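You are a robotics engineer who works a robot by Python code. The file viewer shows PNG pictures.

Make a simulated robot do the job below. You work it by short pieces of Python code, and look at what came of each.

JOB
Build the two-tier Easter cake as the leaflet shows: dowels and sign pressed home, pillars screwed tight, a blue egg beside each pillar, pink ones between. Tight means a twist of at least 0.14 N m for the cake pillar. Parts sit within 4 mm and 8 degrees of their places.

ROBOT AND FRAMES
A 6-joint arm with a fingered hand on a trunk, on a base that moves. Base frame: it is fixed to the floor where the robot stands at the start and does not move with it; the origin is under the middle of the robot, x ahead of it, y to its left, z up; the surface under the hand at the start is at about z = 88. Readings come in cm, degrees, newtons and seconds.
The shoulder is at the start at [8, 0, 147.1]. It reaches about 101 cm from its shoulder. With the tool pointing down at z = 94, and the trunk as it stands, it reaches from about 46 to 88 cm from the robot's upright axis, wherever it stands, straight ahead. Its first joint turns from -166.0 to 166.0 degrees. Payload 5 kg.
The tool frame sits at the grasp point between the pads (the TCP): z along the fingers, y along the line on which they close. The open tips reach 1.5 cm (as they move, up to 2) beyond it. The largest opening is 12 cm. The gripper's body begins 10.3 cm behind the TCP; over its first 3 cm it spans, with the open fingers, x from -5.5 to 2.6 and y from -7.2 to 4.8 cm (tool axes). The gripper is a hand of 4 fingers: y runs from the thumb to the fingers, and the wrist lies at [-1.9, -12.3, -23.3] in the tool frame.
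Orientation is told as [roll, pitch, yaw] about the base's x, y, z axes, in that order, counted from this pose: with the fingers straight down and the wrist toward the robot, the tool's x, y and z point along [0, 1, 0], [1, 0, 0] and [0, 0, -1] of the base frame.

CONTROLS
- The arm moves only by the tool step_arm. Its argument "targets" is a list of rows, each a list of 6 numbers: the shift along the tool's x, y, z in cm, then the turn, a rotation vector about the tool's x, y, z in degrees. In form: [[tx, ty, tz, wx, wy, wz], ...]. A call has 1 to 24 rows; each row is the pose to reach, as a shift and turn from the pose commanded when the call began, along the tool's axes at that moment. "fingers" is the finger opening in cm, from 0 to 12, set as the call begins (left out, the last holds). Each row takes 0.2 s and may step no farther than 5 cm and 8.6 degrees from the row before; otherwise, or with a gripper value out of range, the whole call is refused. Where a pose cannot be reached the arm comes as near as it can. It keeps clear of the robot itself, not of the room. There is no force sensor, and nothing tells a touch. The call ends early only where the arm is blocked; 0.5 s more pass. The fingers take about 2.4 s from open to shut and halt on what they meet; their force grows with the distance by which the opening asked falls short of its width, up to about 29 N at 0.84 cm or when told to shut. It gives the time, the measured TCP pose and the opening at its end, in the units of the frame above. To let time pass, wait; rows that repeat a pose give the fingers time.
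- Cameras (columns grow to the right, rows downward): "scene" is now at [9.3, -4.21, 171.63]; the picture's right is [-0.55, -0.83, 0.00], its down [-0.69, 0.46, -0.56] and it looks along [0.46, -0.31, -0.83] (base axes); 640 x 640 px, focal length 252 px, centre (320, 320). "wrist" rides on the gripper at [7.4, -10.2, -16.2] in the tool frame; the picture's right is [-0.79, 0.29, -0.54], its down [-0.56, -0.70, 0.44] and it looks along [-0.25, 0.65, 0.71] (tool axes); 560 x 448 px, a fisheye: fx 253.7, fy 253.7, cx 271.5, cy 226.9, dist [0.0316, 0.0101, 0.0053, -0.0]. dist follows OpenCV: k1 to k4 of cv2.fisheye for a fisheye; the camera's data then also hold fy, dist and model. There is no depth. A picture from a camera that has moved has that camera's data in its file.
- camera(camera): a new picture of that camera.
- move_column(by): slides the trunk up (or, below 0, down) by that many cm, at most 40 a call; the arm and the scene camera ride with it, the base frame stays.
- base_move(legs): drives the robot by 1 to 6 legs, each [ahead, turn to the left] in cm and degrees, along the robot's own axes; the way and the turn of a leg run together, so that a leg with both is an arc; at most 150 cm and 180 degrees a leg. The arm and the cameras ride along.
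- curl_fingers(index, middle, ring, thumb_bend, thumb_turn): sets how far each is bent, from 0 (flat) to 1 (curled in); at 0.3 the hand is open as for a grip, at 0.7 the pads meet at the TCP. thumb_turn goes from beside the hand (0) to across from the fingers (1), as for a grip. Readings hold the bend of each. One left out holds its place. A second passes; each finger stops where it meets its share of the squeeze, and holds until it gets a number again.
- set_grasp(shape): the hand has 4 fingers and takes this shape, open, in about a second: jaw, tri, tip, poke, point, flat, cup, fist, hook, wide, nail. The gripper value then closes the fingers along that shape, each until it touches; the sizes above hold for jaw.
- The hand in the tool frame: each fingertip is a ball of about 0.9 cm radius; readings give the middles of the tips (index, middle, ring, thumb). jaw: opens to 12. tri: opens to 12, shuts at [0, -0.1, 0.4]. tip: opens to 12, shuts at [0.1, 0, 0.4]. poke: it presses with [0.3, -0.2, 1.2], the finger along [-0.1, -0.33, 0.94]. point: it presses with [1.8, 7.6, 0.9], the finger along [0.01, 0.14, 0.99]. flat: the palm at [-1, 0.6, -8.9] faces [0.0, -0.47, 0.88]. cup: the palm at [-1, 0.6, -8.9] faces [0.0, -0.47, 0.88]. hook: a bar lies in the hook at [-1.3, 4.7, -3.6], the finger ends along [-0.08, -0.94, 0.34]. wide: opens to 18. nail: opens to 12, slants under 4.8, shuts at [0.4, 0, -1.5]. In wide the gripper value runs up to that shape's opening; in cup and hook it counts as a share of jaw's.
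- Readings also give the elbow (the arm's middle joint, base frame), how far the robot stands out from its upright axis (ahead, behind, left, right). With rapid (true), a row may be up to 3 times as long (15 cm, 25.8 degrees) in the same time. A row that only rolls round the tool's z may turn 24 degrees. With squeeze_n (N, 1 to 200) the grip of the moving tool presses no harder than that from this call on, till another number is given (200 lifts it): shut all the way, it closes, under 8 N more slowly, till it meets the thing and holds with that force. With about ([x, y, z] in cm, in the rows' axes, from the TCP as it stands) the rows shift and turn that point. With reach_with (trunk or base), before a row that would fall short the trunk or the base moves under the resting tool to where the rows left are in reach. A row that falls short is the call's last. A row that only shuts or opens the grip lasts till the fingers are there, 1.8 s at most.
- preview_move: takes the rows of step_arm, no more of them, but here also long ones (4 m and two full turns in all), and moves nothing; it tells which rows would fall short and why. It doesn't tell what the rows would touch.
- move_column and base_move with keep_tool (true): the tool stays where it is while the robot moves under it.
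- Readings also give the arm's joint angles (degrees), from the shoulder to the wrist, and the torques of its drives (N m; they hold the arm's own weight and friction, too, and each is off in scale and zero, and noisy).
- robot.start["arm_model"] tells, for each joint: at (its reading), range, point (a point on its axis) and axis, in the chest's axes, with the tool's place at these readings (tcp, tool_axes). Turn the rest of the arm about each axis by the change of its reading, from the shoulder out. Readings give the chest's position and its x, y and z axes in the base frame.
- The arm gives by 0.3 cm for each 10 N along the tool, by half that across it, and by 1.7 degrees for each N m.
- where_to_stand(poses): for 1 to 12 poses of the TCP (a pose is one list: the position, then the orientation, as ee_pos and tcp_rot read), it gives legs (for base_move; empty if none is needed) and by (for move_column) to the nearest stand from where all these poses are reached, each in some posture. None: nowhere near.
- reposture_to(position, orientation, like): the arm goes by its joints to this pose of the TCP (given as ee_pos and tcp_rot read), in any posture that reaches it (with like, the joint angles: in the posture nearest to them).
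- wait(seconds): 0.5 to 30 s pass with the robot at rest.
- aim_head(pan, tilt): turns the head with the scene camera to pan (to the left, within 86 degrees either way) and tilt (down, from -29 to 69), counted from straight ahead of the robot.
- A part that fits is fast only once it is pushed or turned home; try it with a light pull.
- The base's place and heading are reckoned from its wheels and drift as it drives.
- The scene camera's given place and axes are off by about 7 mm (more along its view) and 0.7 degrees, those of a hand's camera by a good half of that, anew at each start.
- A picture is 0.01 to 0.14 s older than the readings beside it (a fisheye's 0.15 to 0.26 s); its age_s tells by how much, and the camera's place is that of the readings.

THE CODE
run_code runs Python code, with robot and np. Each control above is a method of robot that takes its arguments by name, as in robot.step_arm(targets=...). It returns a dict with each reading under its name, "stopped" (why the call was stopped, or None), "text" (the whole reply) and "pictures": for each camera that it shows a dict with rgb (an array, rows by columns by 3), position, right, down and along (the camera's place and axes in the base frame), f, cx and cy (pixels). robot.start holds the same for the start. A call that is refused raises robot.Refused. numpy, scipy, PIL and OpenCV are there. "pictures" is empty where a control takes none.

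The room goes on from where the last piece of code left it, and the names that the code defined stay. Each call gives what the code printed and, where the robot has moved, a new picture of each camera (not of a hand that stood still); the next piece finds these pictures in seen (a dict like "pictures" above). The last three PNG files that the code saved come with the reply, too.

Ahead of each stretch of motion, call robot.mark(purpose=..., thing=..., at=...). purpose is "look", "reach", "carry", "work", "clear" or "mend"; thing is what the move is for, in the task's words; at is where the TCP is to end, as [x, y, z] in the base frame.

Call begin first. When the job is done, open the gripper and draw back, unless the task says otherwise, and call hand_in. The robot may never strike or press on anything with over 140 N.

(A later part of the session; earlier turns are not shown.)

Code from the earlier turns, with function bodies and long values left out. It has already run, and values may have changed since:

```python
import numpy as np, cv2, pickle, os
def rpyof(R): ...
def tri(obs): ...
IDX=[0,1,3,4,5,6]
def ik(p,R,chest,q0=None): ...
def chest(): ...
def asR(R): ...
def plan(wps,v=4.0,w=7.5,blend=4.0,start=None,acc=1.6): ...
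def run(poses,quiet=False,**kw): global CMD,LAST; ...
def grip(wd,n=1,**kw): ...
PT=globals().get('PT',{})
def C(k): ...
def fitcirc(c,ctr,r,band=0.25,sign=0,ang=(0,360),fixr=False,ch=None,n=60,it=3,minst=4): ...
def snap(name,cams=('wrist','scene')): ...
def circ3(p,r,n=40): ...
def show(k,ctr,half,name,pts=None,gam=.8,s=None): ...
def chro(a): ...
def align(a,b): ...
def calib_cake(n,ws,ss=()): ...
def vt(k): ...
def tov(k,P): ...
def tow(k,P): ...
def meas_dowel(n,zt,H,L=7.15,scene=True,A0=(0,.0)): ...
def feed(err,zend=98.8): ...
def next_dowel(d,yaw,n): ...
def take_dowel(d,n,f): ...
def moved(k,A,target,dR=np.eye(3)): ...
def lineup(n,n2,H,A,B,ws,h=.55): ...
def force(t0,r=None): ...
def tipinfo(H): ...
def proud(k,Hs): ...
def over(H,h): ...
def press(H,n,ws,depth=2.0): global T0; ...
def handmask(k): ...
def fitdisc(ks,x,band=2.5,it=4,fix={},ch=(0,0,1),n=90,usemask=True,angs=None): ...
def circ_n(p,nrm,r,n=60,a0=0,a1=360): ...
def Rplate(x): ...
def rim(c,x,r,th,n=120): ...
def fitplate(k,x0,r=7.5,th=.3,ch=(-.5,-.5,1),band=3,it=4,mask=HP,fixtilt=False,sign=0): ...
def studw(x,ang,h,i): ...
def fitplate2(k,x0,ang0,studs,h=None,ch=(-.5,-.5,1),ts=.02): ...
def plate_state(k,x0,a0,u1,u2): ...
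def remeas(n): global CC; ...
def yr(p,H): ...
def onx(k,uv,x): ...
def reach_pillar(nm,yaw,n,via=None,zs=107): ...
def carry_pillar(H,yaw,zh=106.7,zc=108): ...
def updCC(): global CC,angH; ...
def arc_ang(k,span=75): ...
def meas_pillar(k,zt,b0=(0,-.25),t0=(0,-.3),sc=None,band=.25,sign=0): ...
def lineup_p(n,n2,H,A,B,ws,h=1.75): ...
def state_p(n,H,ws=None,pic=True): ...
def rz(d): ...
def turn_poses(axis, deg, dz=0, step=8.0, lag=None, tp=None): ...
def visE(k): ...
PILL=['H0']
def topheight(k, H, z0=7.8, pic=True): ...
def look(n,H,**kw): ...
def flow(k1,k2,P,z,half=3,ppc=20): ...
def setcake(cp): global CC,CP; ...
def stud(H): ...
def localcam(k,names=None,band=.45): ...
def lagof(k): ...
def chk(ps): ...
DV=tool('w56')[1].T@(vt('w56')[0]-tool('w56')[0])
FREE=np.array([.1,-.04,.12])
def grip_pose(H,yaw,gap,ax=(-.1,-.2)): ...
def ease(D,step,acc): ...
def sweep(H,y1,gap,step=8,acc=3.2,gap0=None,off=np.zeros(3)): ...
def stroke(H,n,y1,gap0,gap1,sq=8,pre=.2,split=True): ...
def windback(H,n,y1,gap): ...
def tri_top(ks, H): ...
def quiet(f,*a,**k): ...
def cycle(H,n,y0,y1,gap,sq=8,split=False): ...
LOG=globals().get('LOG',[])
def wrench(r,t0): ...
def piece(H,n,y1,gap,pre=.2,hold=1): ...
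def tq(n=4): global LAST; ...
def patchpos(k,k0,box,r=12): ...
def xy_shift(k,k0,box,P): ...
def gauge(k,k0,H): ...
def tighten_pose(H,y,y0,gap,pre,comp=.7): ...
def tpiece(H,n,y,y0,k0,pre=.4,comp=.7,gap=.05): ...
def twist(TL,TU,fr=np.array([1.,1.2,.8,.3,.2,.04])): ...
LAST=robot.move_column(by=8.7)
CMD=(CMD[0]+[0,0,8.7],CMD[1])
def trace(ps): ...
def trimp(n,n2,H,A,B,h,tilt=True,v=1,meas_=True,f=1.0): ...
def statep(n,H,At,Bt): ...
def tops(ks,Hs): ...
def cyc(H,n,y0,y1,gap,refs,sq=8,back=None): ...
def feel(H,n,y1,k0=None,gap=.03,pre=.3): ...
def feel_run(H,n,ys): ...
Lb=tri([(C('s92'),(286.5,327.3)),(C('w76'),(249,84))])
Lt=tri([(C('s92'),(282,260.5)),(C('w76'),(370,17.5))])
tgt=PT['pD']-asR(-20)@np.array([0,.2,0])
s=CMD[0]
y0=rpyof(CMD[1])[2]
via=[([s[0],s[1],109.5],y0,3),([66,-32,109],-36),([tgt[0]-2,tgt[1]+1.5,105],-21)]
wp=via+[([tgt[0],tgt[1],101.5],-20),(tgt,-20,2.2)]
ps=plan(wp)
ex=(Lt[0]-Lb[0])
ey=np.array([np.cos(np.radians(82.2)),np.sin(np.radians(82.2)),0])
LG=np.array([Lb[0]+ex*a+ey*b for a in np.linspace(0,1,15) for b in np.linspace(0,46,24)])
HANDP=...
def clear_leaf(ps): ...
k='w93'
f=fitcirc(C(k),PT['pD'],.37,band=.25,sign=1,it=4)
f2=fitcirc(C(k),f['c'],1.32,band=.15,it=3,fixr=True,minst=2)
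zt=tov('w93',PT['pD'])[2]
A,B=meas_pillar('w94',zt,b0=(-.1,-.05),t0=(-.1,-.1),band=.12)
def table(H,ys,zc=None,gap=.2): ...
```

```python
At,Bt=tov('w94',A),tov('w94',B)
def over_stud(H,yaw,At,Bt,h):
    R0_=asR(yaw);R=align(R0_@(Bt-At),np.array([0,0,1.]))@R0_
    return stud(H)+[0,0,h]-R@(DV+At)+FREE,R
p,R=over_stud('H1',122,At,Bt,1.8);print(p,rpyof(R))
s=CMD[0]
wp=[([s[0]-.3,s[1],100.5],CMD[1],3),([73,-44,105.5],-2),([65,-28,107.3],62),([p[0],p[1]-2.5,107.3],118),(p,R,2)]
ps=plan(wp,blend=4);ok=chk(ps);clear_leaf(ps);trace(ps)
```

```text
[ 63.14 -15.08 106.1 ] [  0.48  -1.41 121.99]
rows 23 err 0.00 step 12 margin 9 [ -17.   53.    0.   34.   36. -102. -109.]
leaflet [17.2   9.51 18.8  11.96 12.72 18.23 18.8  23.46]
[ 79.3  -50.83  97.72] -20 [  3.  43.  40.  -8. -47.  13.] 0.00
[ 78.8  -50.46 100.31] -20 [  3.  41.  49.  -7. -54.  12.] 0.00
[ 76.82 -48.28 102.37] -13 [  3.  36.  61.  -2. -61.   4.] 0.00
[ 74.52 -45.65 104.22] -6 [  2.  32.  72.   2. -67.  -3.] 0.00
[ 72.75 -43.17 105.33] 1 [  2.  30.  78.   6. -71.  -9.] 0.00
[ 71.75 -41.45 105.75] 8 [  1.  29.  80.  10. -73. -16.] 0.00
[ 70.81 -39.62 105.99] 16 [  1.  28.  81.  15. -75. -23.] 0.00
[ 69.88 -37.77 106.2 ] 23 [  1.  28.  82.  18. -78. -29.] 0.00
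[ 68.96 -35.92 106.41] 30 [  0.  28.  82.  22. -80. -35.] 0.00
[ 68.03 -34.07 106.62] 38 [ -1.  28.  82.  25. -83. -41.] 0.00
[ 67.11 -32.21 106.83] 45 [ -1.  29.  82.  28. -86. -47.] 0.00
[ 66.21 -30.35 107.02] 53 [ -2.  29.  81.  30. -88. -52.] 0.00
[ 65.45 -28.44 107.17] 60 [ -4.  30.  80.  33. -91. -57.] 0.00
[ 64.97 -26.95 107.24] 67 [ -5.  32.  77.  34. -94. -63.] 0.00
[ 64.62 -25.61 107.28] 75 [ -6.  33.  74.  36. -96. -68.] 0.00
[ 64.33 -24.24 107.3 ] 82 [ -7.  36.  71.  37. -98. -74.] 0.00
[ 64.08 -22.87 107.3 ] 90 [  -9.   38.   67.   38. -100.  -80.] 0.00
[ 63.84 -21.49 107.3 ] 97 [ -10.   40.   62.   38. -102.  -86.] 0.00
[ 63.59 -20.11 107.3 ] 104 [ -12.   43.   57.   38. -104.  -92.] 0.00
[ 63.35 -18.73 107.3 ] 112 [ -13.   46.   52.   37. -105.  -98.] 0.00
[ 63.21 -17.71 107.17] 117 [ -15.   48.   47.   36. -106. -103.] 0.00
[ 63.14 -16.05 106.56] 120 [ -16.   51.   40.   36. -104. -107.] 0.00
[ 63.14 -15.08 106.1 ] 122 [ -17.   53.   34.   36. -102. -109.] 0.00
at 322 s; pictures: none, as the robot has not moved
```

```python
robot.mark(purpose="carry",thing="pillar",at=[float(p[0]),float(p[1]),104.3])
run(ps+ps[-1:]);T0=np.array(LAST['joint torques'])
A2,B2=statep('95','H1',At,Bt)
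```

```text
t 327.0 pos [63.22, -14.88, 106.0] rot [0.5, -1.4, 122.1] w 1.46 q [-17.2, 53.4, 0.0, 33.8, 35.9, -101.4, -108.8] stop None
w95 hollows 4 cake pose [ 0.03 -0.16 -0.08] change [ 0.05 -0.19 -0.02] rms 0.06 dz -0.01
carried: A-stud [0.07 0.37 1.82] B-A [-0.02 -0.01  7.61] F [0. 0. 0.] cmd-meas [-0.08 -0.2   0.1 ]
top [-0.15 -0.05 -0.78] 0.38 0.010 [-0.12  0.01 -0.78] 0.027 foot [-0.19 -0.33  6.83] 0.044 51
seen: A-stud [0.12 0.29 1.82] B-A [-0.08  0.09  7.61]
at 327 s; pictures: scene, wrist, a.png
```

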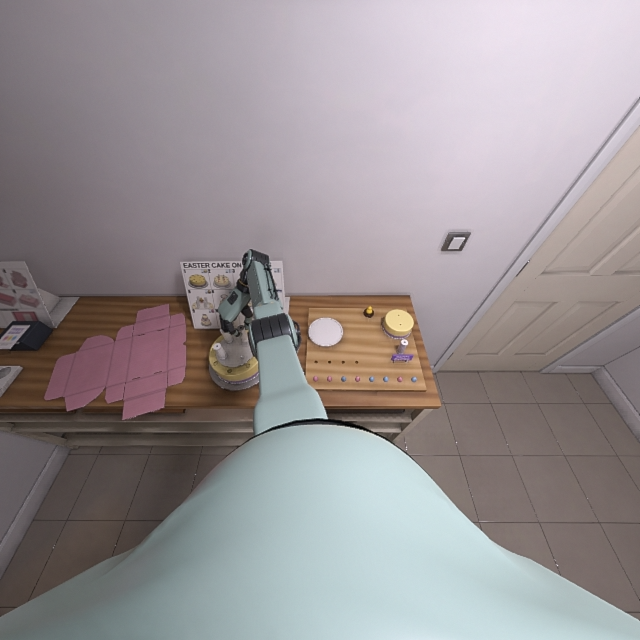

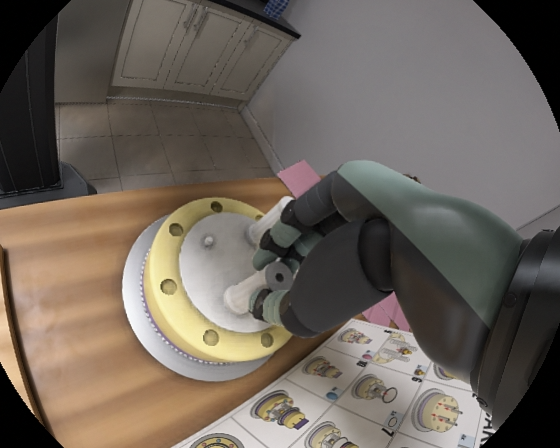

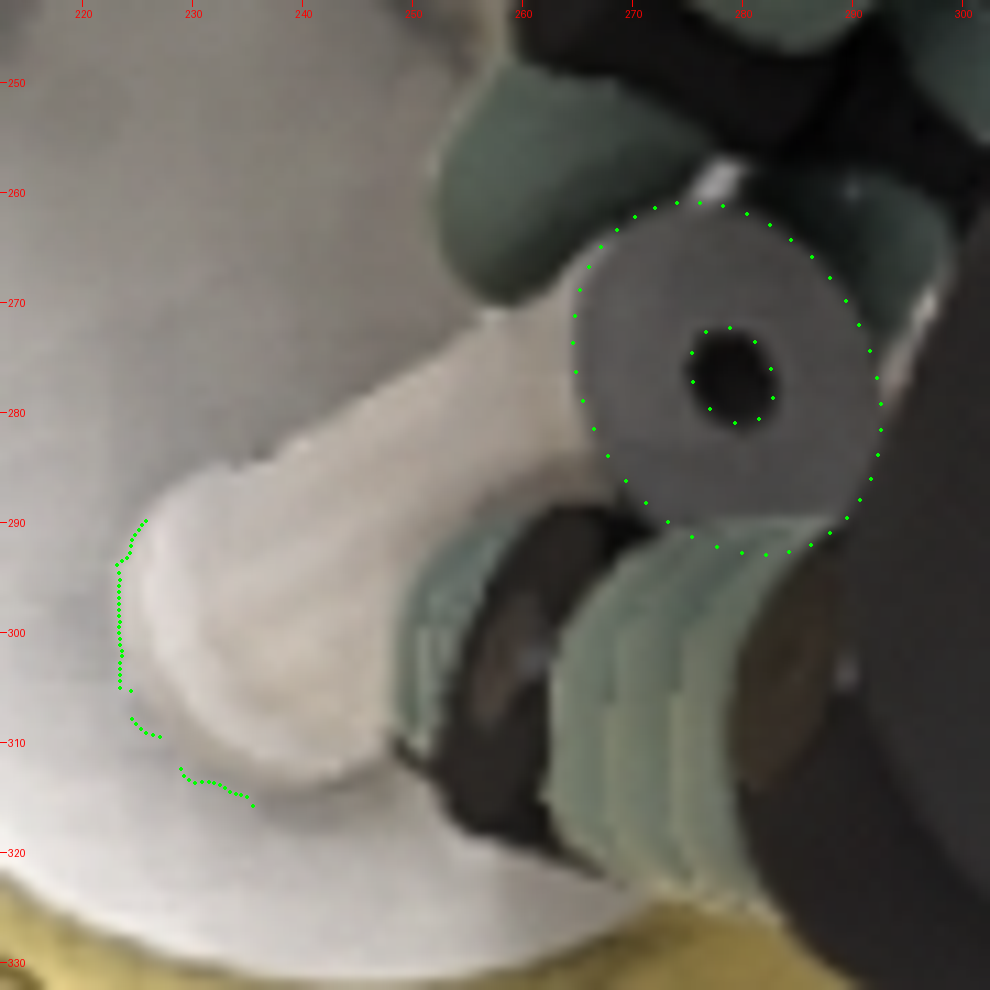

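```python
snap('96',('wrist',));localcam('w96');A,B=tow('w96',At),tow('w96',Bt);print(A-stud('H1'),B-A)
A,B,A2,B2=trimp('96','97','H1',A,B,1.4,tilt=False,f=.8)
```

```text
w96 hollows 4 cake pose [ 0.02 -0.16 -0.08] change [-0.    0.    0.01] rms 0.05 dz -0.00
[0.07 0.36 1.83] [-0.02 -0.01  7.61]
w97 hollows 4 cake pose [ 0.03 -0.25  0.15] change [ 0.01 -0.09  0.23] rms 0.06 dz -0.06
carried: A-stud [-0.12  0.02  1.38] B-A [-0.02 -0.02  7.61] tq [0.15, 28.73, -1.58, 8.03, 1.23, -0.51, -0.02]
top [-0.15 -0.05 -0.78] 0.38 0.011 [-0.12  0.   -0.78] 0.029 foot [-0.12 -0.09  6.84] 0.015 45
seen: A-stud [-0.25  0.1   1.38] B-A [ 0.1  -0.08  7.61]
at 328 s; pictures: scene, wrist, a.png
```

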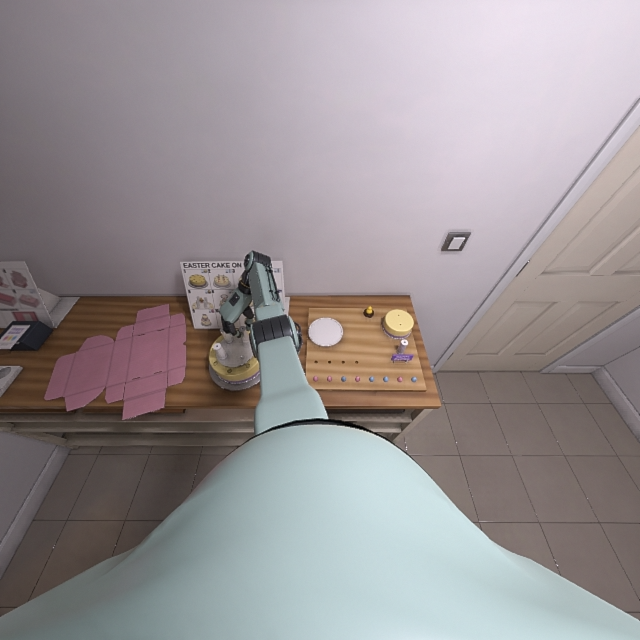

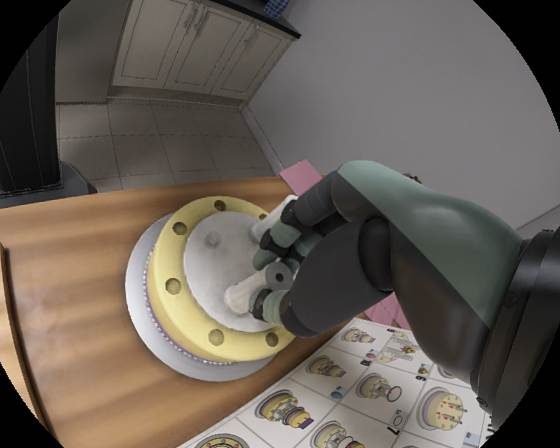

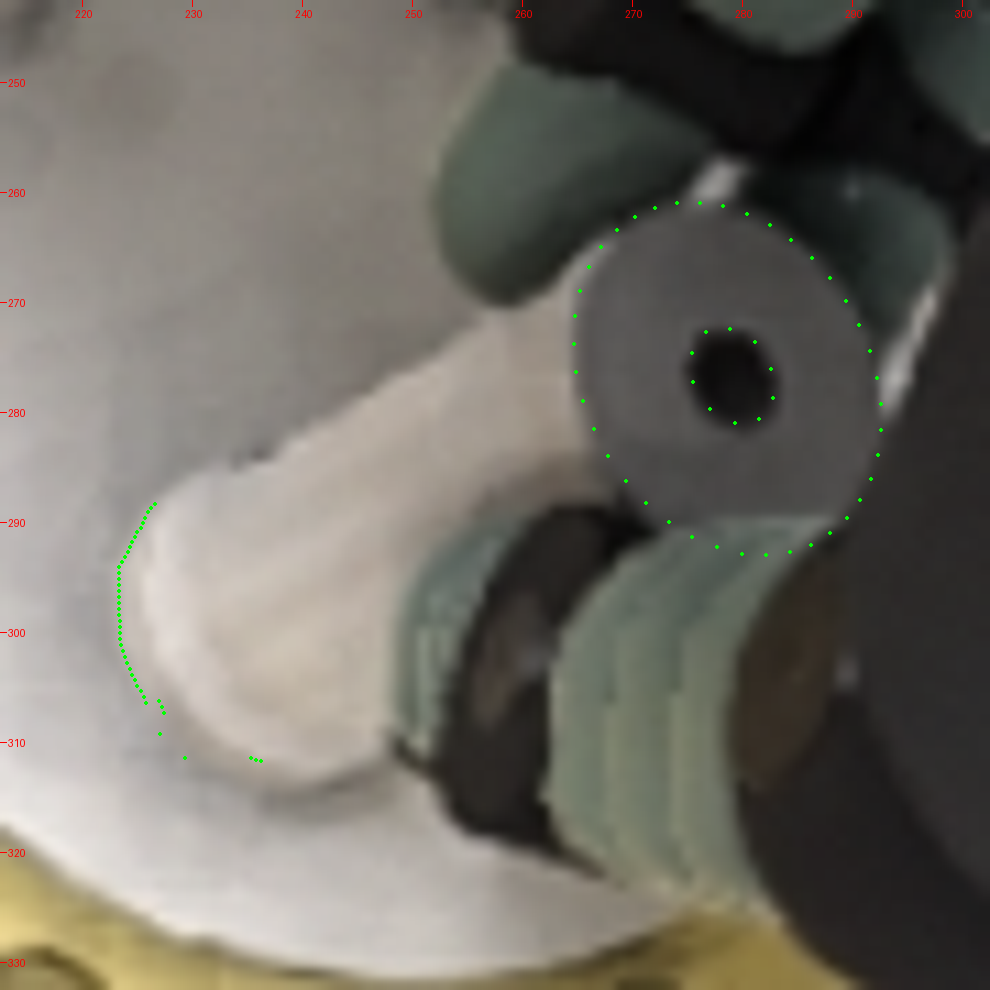

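```python
p0=CMD[0].copy();d=np.array([.11,0,0])
run([(p0+d+[0,0,-.08],CMD[1]),(p0+d+[0,0,-.35],CMD[1]),(p0+d+[0,0,-.65],CMD[1]),(p0+d+[0,0,-.65],CMD[1])],quiet=True)
A2,B2=statep('98','H1',At,Bt)
```

```text
w98 hollows 3 cake pose [-0.11 -0.1  -0.03] change [-0.15  0.16 -0.18] rms 0.07 dz 0.04
carried: A-stud [ 0.01 -0.07  0.8 ] B-A [-0.02 -0.02  7.61] F [-0.01 -0.39 -0.58] cmd-meas [ 0.25 -0.11  0.09]
top [-0.12 -0.07 -0.78] 0.38 0.012 [-0.11  0.   -0.78] 0.033 foot [-0.32 -0.41  6.83] 0.049 49
seen: A-stud [ 0.22 -0.15  0.8 ] B-A [-0.24  0.07  7.61]
at 329 s; pictures: scene, wrist, a.png
```

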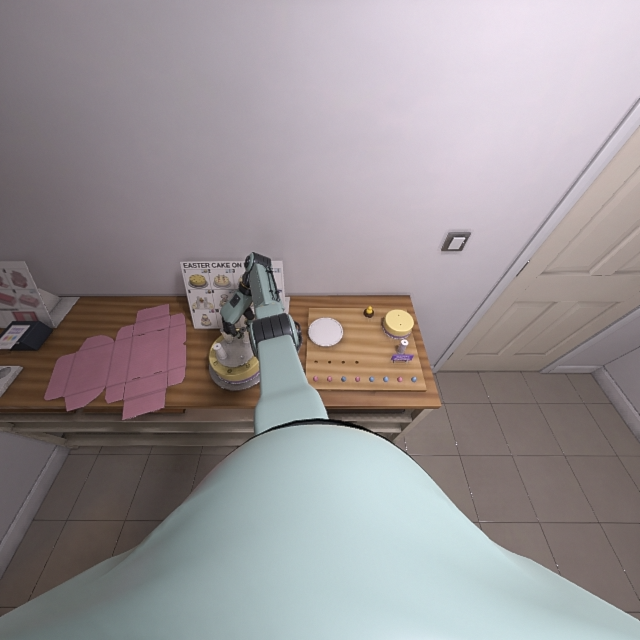

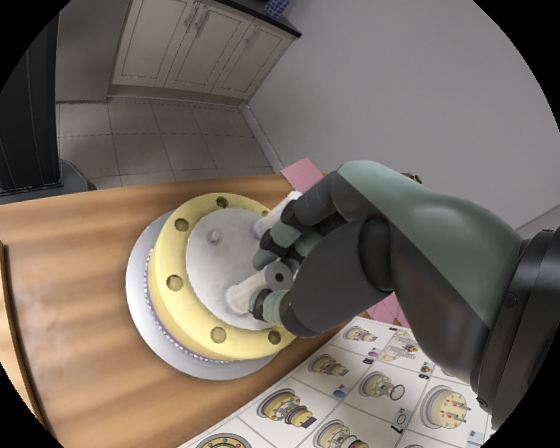

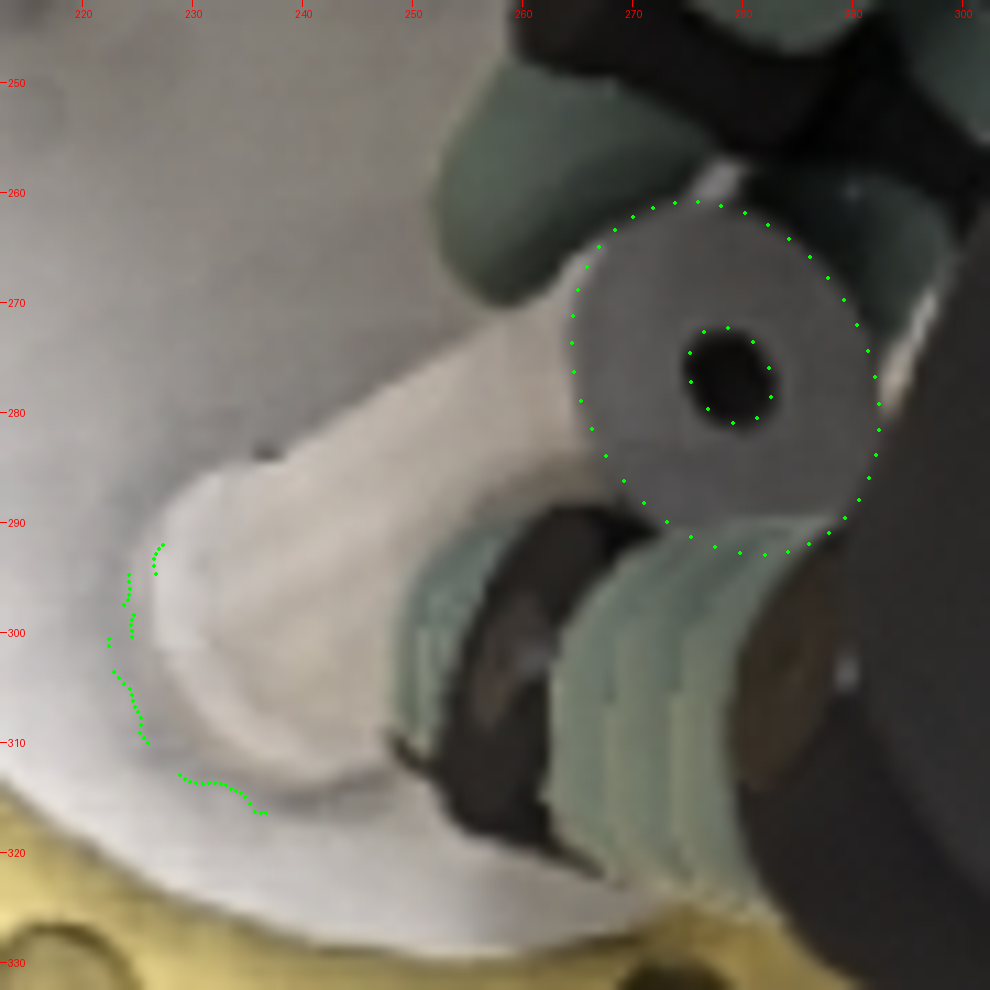

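```python
p0=CMD[0].copy();d=np.array([0,.03,0])
run([(p0+d+[0,0,-.25],CMD[1]),(p0+d+[0,0,-.5],CMD[1]),(p0+d+[0,0,-.62],CMD[1]),(p0+d+[0,0,-.62],CMD[1])],quiet=True)
A2,B2=statep('99','H1',At,Bt);print(CMD[0],rpyof(CMD[1]),over_stud('H1',122,At,Bt,.15)[0])
ps=turn_poses(stud('H1'),-222,dz=-.03,lag=np.array([.1,-.05,0]));ok=chk(ps);clear_leaf(ps)
```

```text
w99 hollows 4 cake pose [-0.01 -0.04  0.02] change [0.1  0.05 0.06] rms 0.09 dz -0.01
carried: A-stud [ 0.03 -0.04  0.15] B-A [-0.03 -0.03  7.61] F [-0.06 -0.1   2.04] cmd-meas [ 0.13 -0.04  0.15]
top [-0.14 -0.05 -0.78] 0.38 0.011 [-0.09  0.01 -0.78] 0.036 foot [-0.24 -0.3   6.83] 0.024 41
seen: A-stud [ 0.11 -0.07  0.15] B-A [-0.13  0.02  7.61]
[ 63.19 -15.34 104.39] [  0.48  -1.41 121.99] [ 63.15 -15.14 104.45]
rows 30 err 0.00 step 10 margin 7 [ -38.   57.    0.   23.  -30. -105.  129.]
leaflet [20.48 15.14 18.06 17.94 16.96 17.4  22.6  22.72]
at 330 s; pictures: scene, wrist, a.png
```

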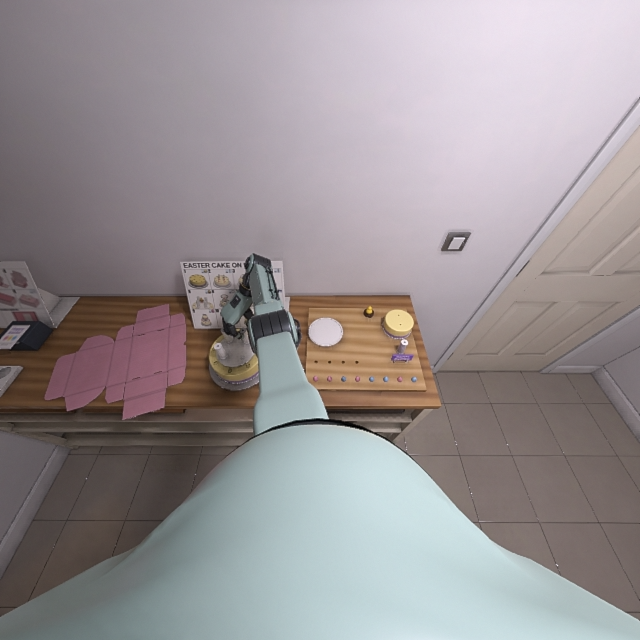

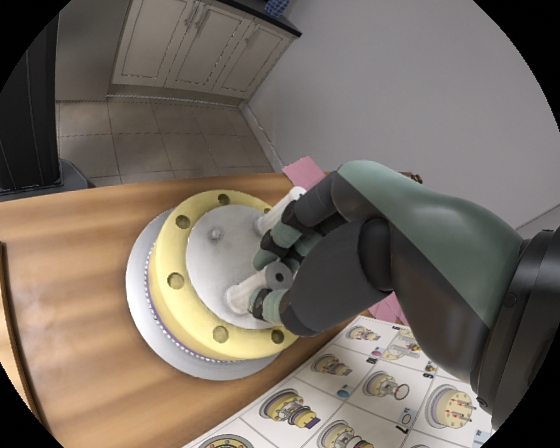

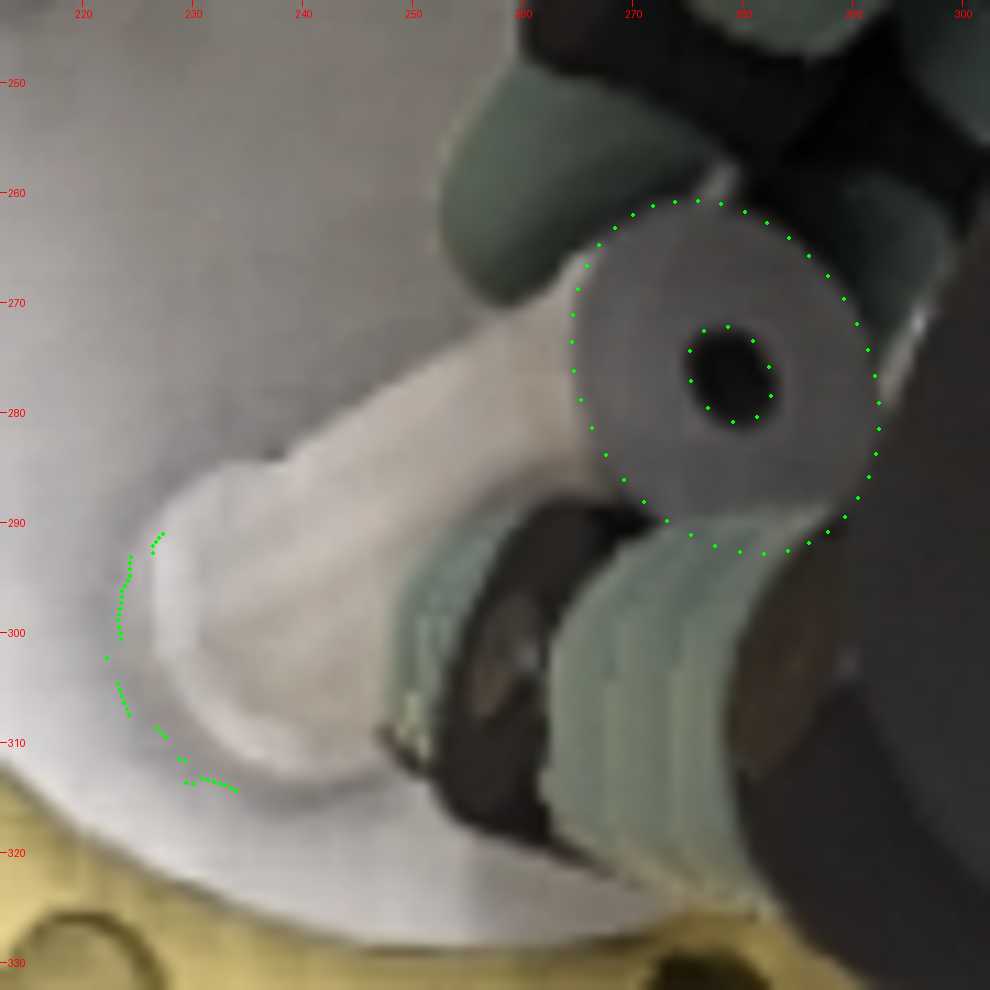

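```python
def first_stroke(H,y0,y1,At,Bt,dz=-.08):
    p0,_=over_stud(H,y0,At,Bt,0);h=CMD[0][2]-p0[2];dp=CMD[0]-over_stud(H,y0,At,Bt,h)[0];out=[]
    for u in ease(abs(y1-y0),8,3.2):
        p_,R_=over_stud(H,y0+(y1-y0)*u,At,Bt,h+dz*u);out.append((p_+dp*max(0,1-3*u),R_))
    print('h',h,dp);return out
robot.mark(purpose="work",thing="pillar",at=[63.1,-14.9,104.1])
ps=first_stroke('H1',122,-98,At,Bt);assert chk(ps)
run(ps);print(LAST['fingertips'],LAST['joint torques'])
grip(3.6,n=1,quiet=True);look('100a','H1')
```

```text
h 0.09813425609685567 [ 0.04 -0.2   0.  ]
rows 30 err 0.00 step 10 margin 7 [ -38.   54.    0.   29.  -31. -107.  126.]
t 336.3 pos [63.21, -14.86, 104.3] rot [0.7, -1.5, -97.9] w 1.37 q [-37.8, 53.8, 0.0, 29.7, -30.8, -107.1, 126.0] stop None
[[1.08, 1.55, 0.52], [-1.12, 1.66, 0.49], [-3.34, -0.49, -7.86], [-0.04, -1.96, 0.39]] [-0.15, 26.82, -1.36, 7.36, -0.52, -0.42, -0.15]
w100a hollows 4 cake pose [0.07 0.02 0.02] change [ 0.08  0.06 -0.  ] rms 0.17 dz -0.10
  gap by sight 0.33 side px [-0.04 -0.06] r 0.37 | gap by hand -0.05 top vt [-0.26  0.13 -0.78] tips [[1.09, 2.67, 0.48], [-1.07, 2.68, 0.5], [-0.03, -2.85, 0.31]] tq [-1.03, -0.78, -0.07]
at 338 s; pictures: scene, wrist, a.png
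```

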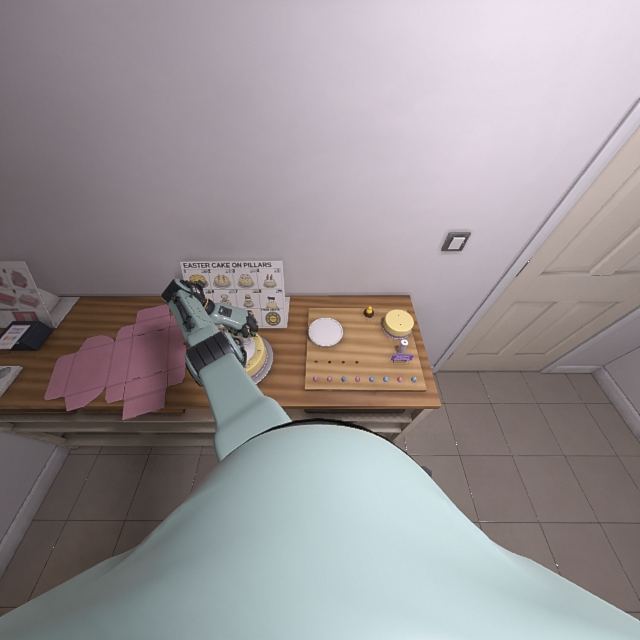

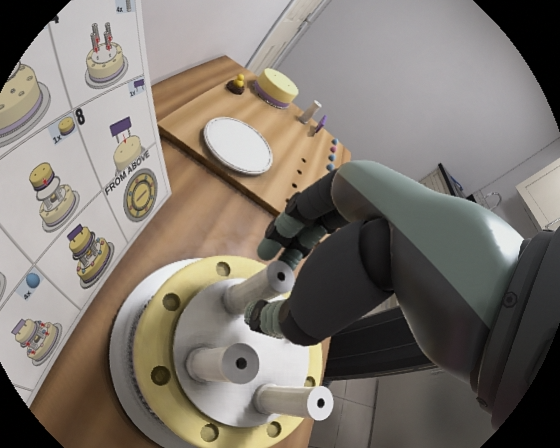

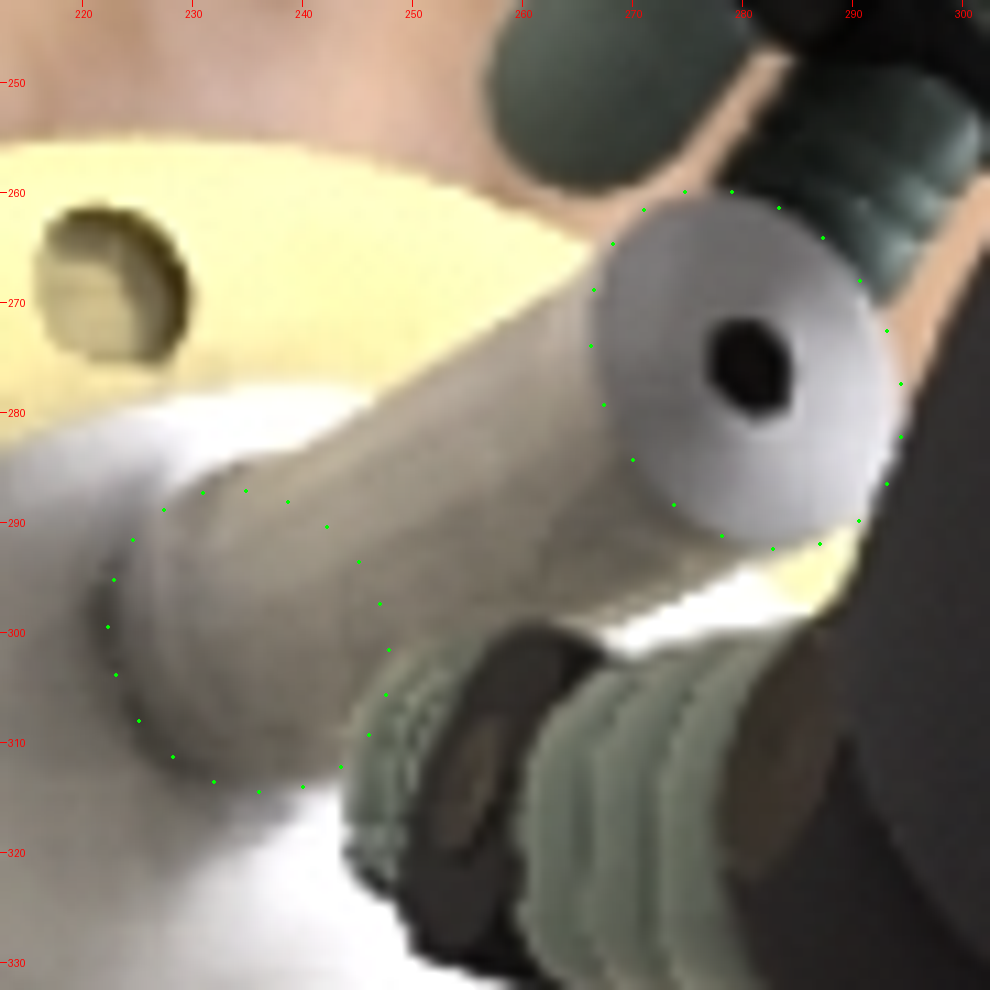

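```python
zt=-.87
quiet(windback,'H1','100b',124,.3);tops(['w100a','w100b'],['H1'])
o=cyc('H1','101',124,-100,.295,[])
o=cyc('H1','102',124,-100,.215,[])
```

```text
H1 offset [0.01 0.02] gap 0.357 res 0.0
rows 30 err 0.00 step 10 margin 7 [ -37.   54.    0.   30.  -29. -108.  127.]
[[1.04, 1.33, 0.56], [-1.07, 1.52, 0.48], [-0.13, -2.09, 0.37]] [-0.63, -0.62, -0.11] [63.26, -14.99, 104.15]
H1 offset [0.04 0.08] gap 0.242 res 0.2
cake [ 0.02 -0.09 -0.05] expected 0.217
rows 30 err 0.00 step 10 margin 7 [ -37.   54.    0.   30.  -29. -107.  127.]
[[1.12, 1.43, 0.47], [-1.16, 1.85, 0.45], [-0.02, -1.89, 0.32]] [-0.73, -0.99, -0.24] [63.29, -14.93, 104.09]
H1 offset [-0.04 -0.04] gap 0.156 res 0.1
cake [-0.    0.04 -0.26] expected 0.137
at 370 s; pictures: scene, wrist, a.png
```

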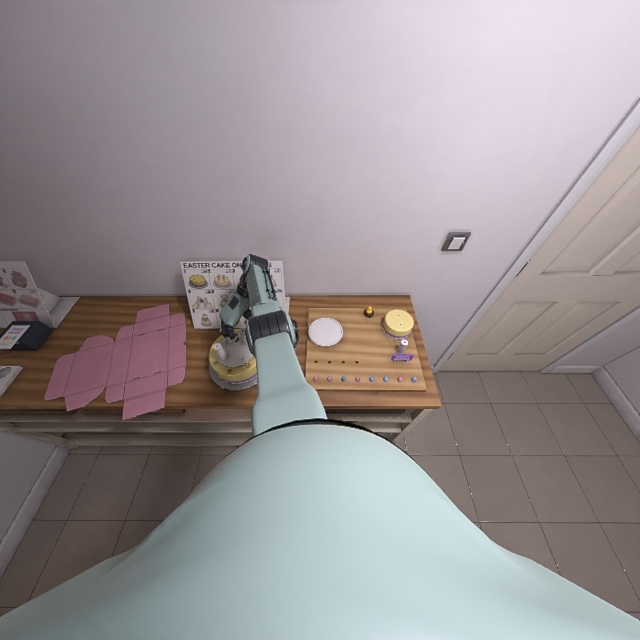

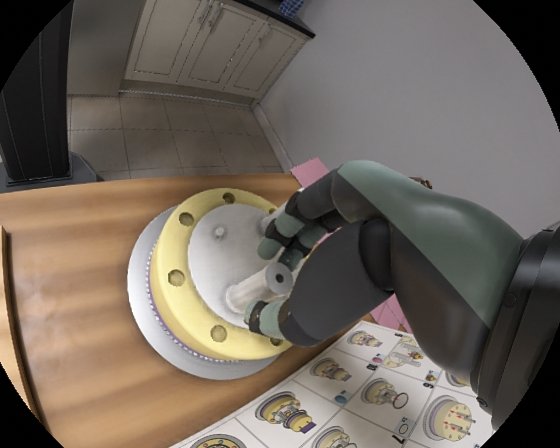

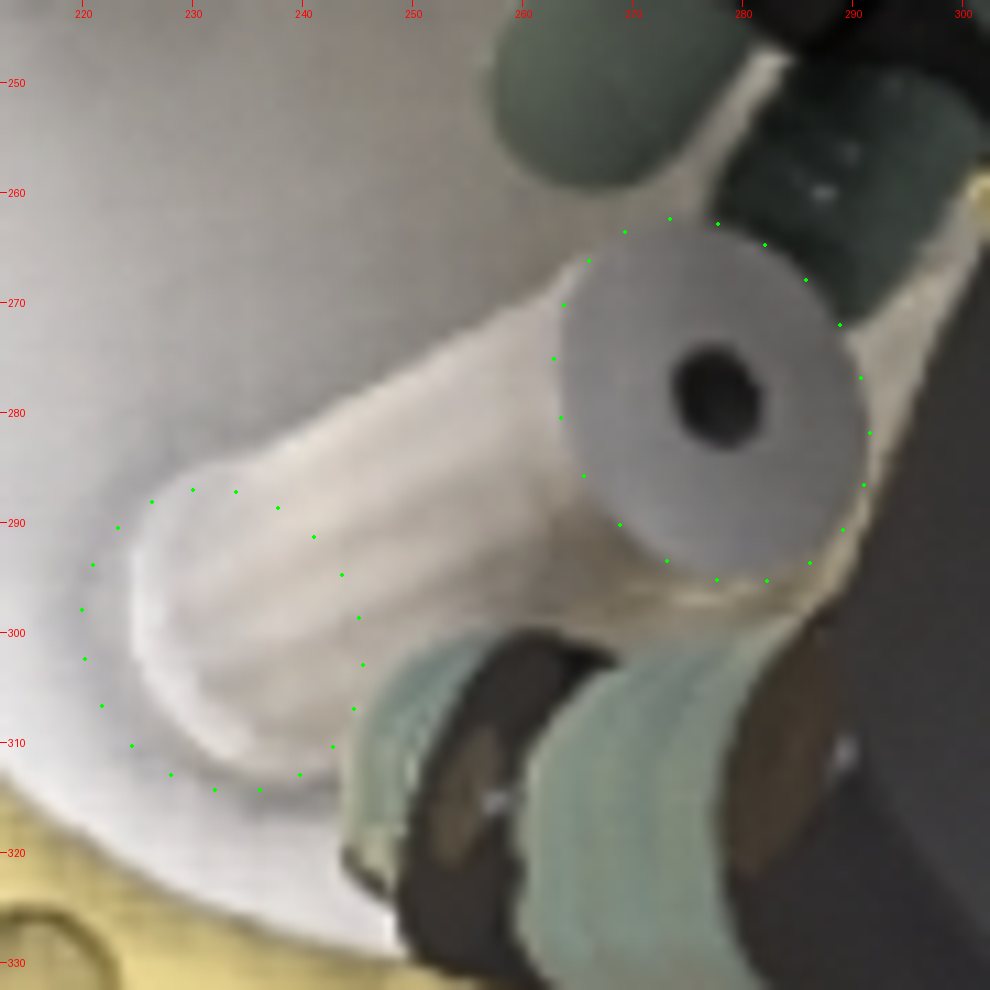

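```python
o=cyc('H1','103',124,-100,.14,[])
```

```text
rows 30 err 0.00 step 10 margin 7 [ -37.   54.    0.   29.  -29. -107.  127.]
[[1.14, 1.63, 0.5], [-1.24, 1.8, 0.44], [0.1, -1.85, 0.31]] [0.02, -0.85, -0.3] [63.21, -14.8, 103.99]
H1 offset [-0.02  0.01] gap 0.091 res 0.1
cake [-0.07 -0.13 -0.18] expected 0.062
at 384 s; pictures: scene, wrist
```

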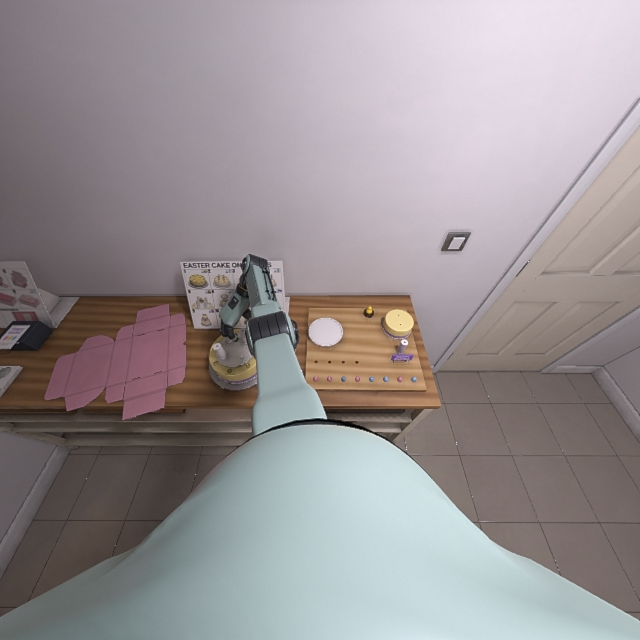

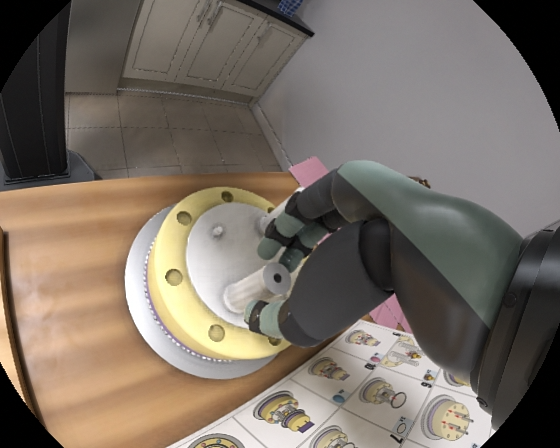

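```python
grip(0,squeeze_n=24,quiet=True)
y,k0=feel_run('H1','104',[-25,-52,-74]);print(y)
```

```text
104_0 [0.1, -0.2, -24.8] tq [-0.35, 18.53, -2.05, 7.89, -0.59, 0.24, 0.0] tips [[1.17, 1.31, 0.51], [-1.05, 1.41, 0.4], [0.0, -1.85, 0.35]]
   thumb [-0.  0.] 1.00 index [-0.  0.] 1.00 top vt [-0.05 -0.23] lean [0.   0.03] plate [ 0.76 -0.7   0.05] cake [ 0.01  0.02 -1.22]
104_1 [0.5, -0.1, -52.0] tq [-1.78, 19.76, -2.44, 7.58, -0.04, -0.24, -0.17] tips [[1.17, 1.31, 0.51], [-1.05, 1.41, 0.4], [0.0, -1.85, 0.35]]
   thumb [-0.  0.] 0.99 index [ 0. -0.] 0.90 top vt [-0.06 -0.22] lean [0.01 0.06] plate [0.8  0.25 0.03] cake [-0.    0.09 -1.24]
104_2 [0.3, -0.5, -73.6] tq [-1.78, 22.07, -2.4, 7.11, -0.26, -0.69, -0.1] tips [[1.23, 1.17, 0.47], [-1.05, 1.59, 0.36], [-0.15, -1.93, 0.29]]
   thumb [-0.18  0.03] 0.92 index [ 0.   -0.02] 0.86 top vt [-0.16 -0.14] lean [0.01 0.06] plate [ 0.83  1.4  -0.05] cake [ 0.06 -0.03 -0.96]
-74
at 393 s; pictures: scene, wrist
```

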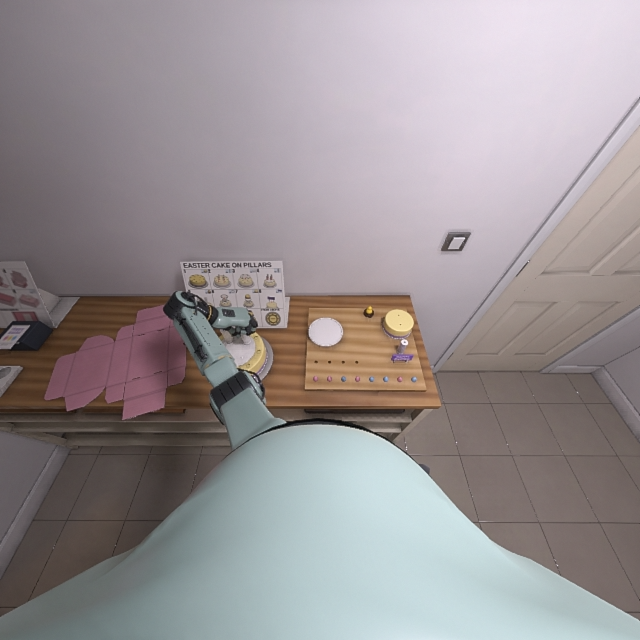

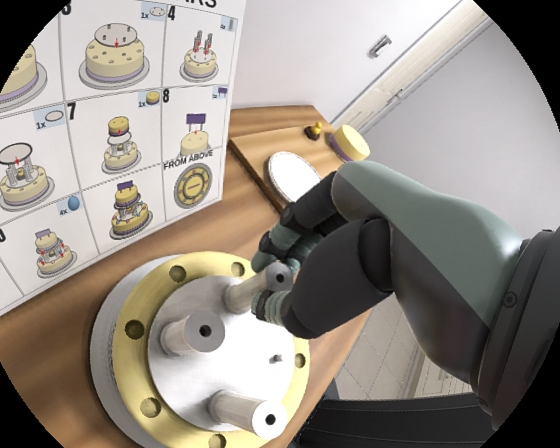

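```python
tpiece('H1','105',-93,-70,k0,pre=.35,gap=.03)
TL=(tq(2)*2+np.array(LOG[-1][2]['joint torques']))/3
```

```text
105 [0.1, -0.3, -92.7] tq [-0.3, 25.41, -2.17, 7.28, -0.5, -0.25, 0.34] tips [[1.22, 1.08, 0.32], [-1.33, 1.52, 0.38], [-0.28, -1.79, 0.27]]
   thumb [-0.28  0.07] 0.85 index [-0.04 -0.07] 0.76 top vt [-0.32 -0.09] lean [ 0.08 -0.04] plate [ 0.82  0.82 -0.16] cake [ 0.11  0.09 -0.78]
mean [ 0.12 26.4  -2.09  6.97 -0.53 -0.36  0.31] sd [0.05 1.1  0.54 0.38 0.02 0.05 0.04]
at 396 s; pictures: scene, wrist
```

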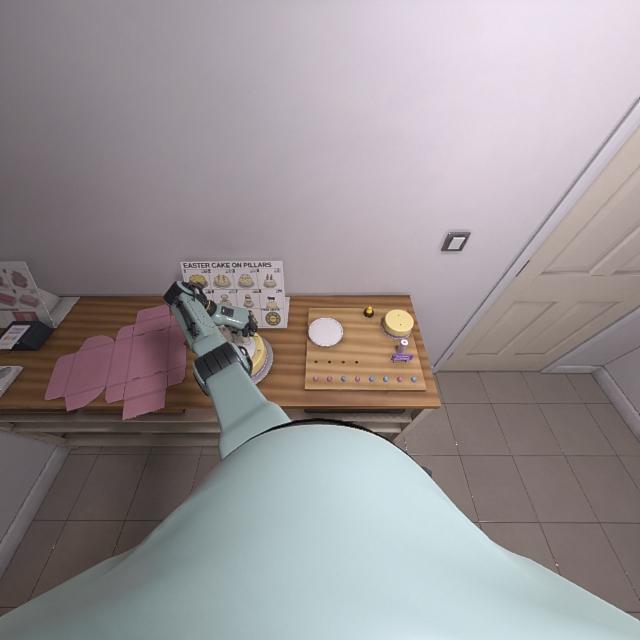

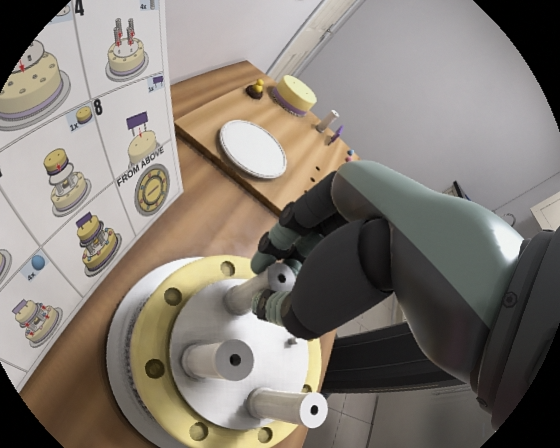

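```python
robot.mark(purpose="clear",thing="pillar",at=[float(v) for v in CMD[0]])
grip(3.8,n=2,quiet=True);TU=np.array(LAST['joint torques'])
_,o=quiet(twist,TL,TU);print(o.split('\n')[0])
snap('106');localcam('w106');tops(['w103b','w106'],['H1']);tops(['w88b','w92','w106'],['H3','H0'])
PILL.append('H1')
show('w77',(315,360),55,'a.png',gam=.8)
show('w106',(325,128),30,'b.png',gam=.8)
show('s106',[51,-76,93],22,'c.png',gam=.8)
```

```text
dt [-0.34 -1.72 -1.59  0.51  0.31  0.42] F [ 1.04 -1.1   4.56] M [-0.    0.    0.55] sd [0.93 1.13 1.56 0.03 0.03 0.09]
w106 hollows 3 cake pose [-0.01 -0.    0.08] change [-0.12 -0.1   0.86] rms 0.07 dz -0.00
H1 offset [0.   0.02] gap 0.065 res 0.1
H3 offset [0.04 0.06] gap -0.021 res 1.1
H0 offset [ 0.01 -0.02] gap -0.009 res 1.1
at 397 s; pictures: scene, wrist, a.png, b.png, c.png
```

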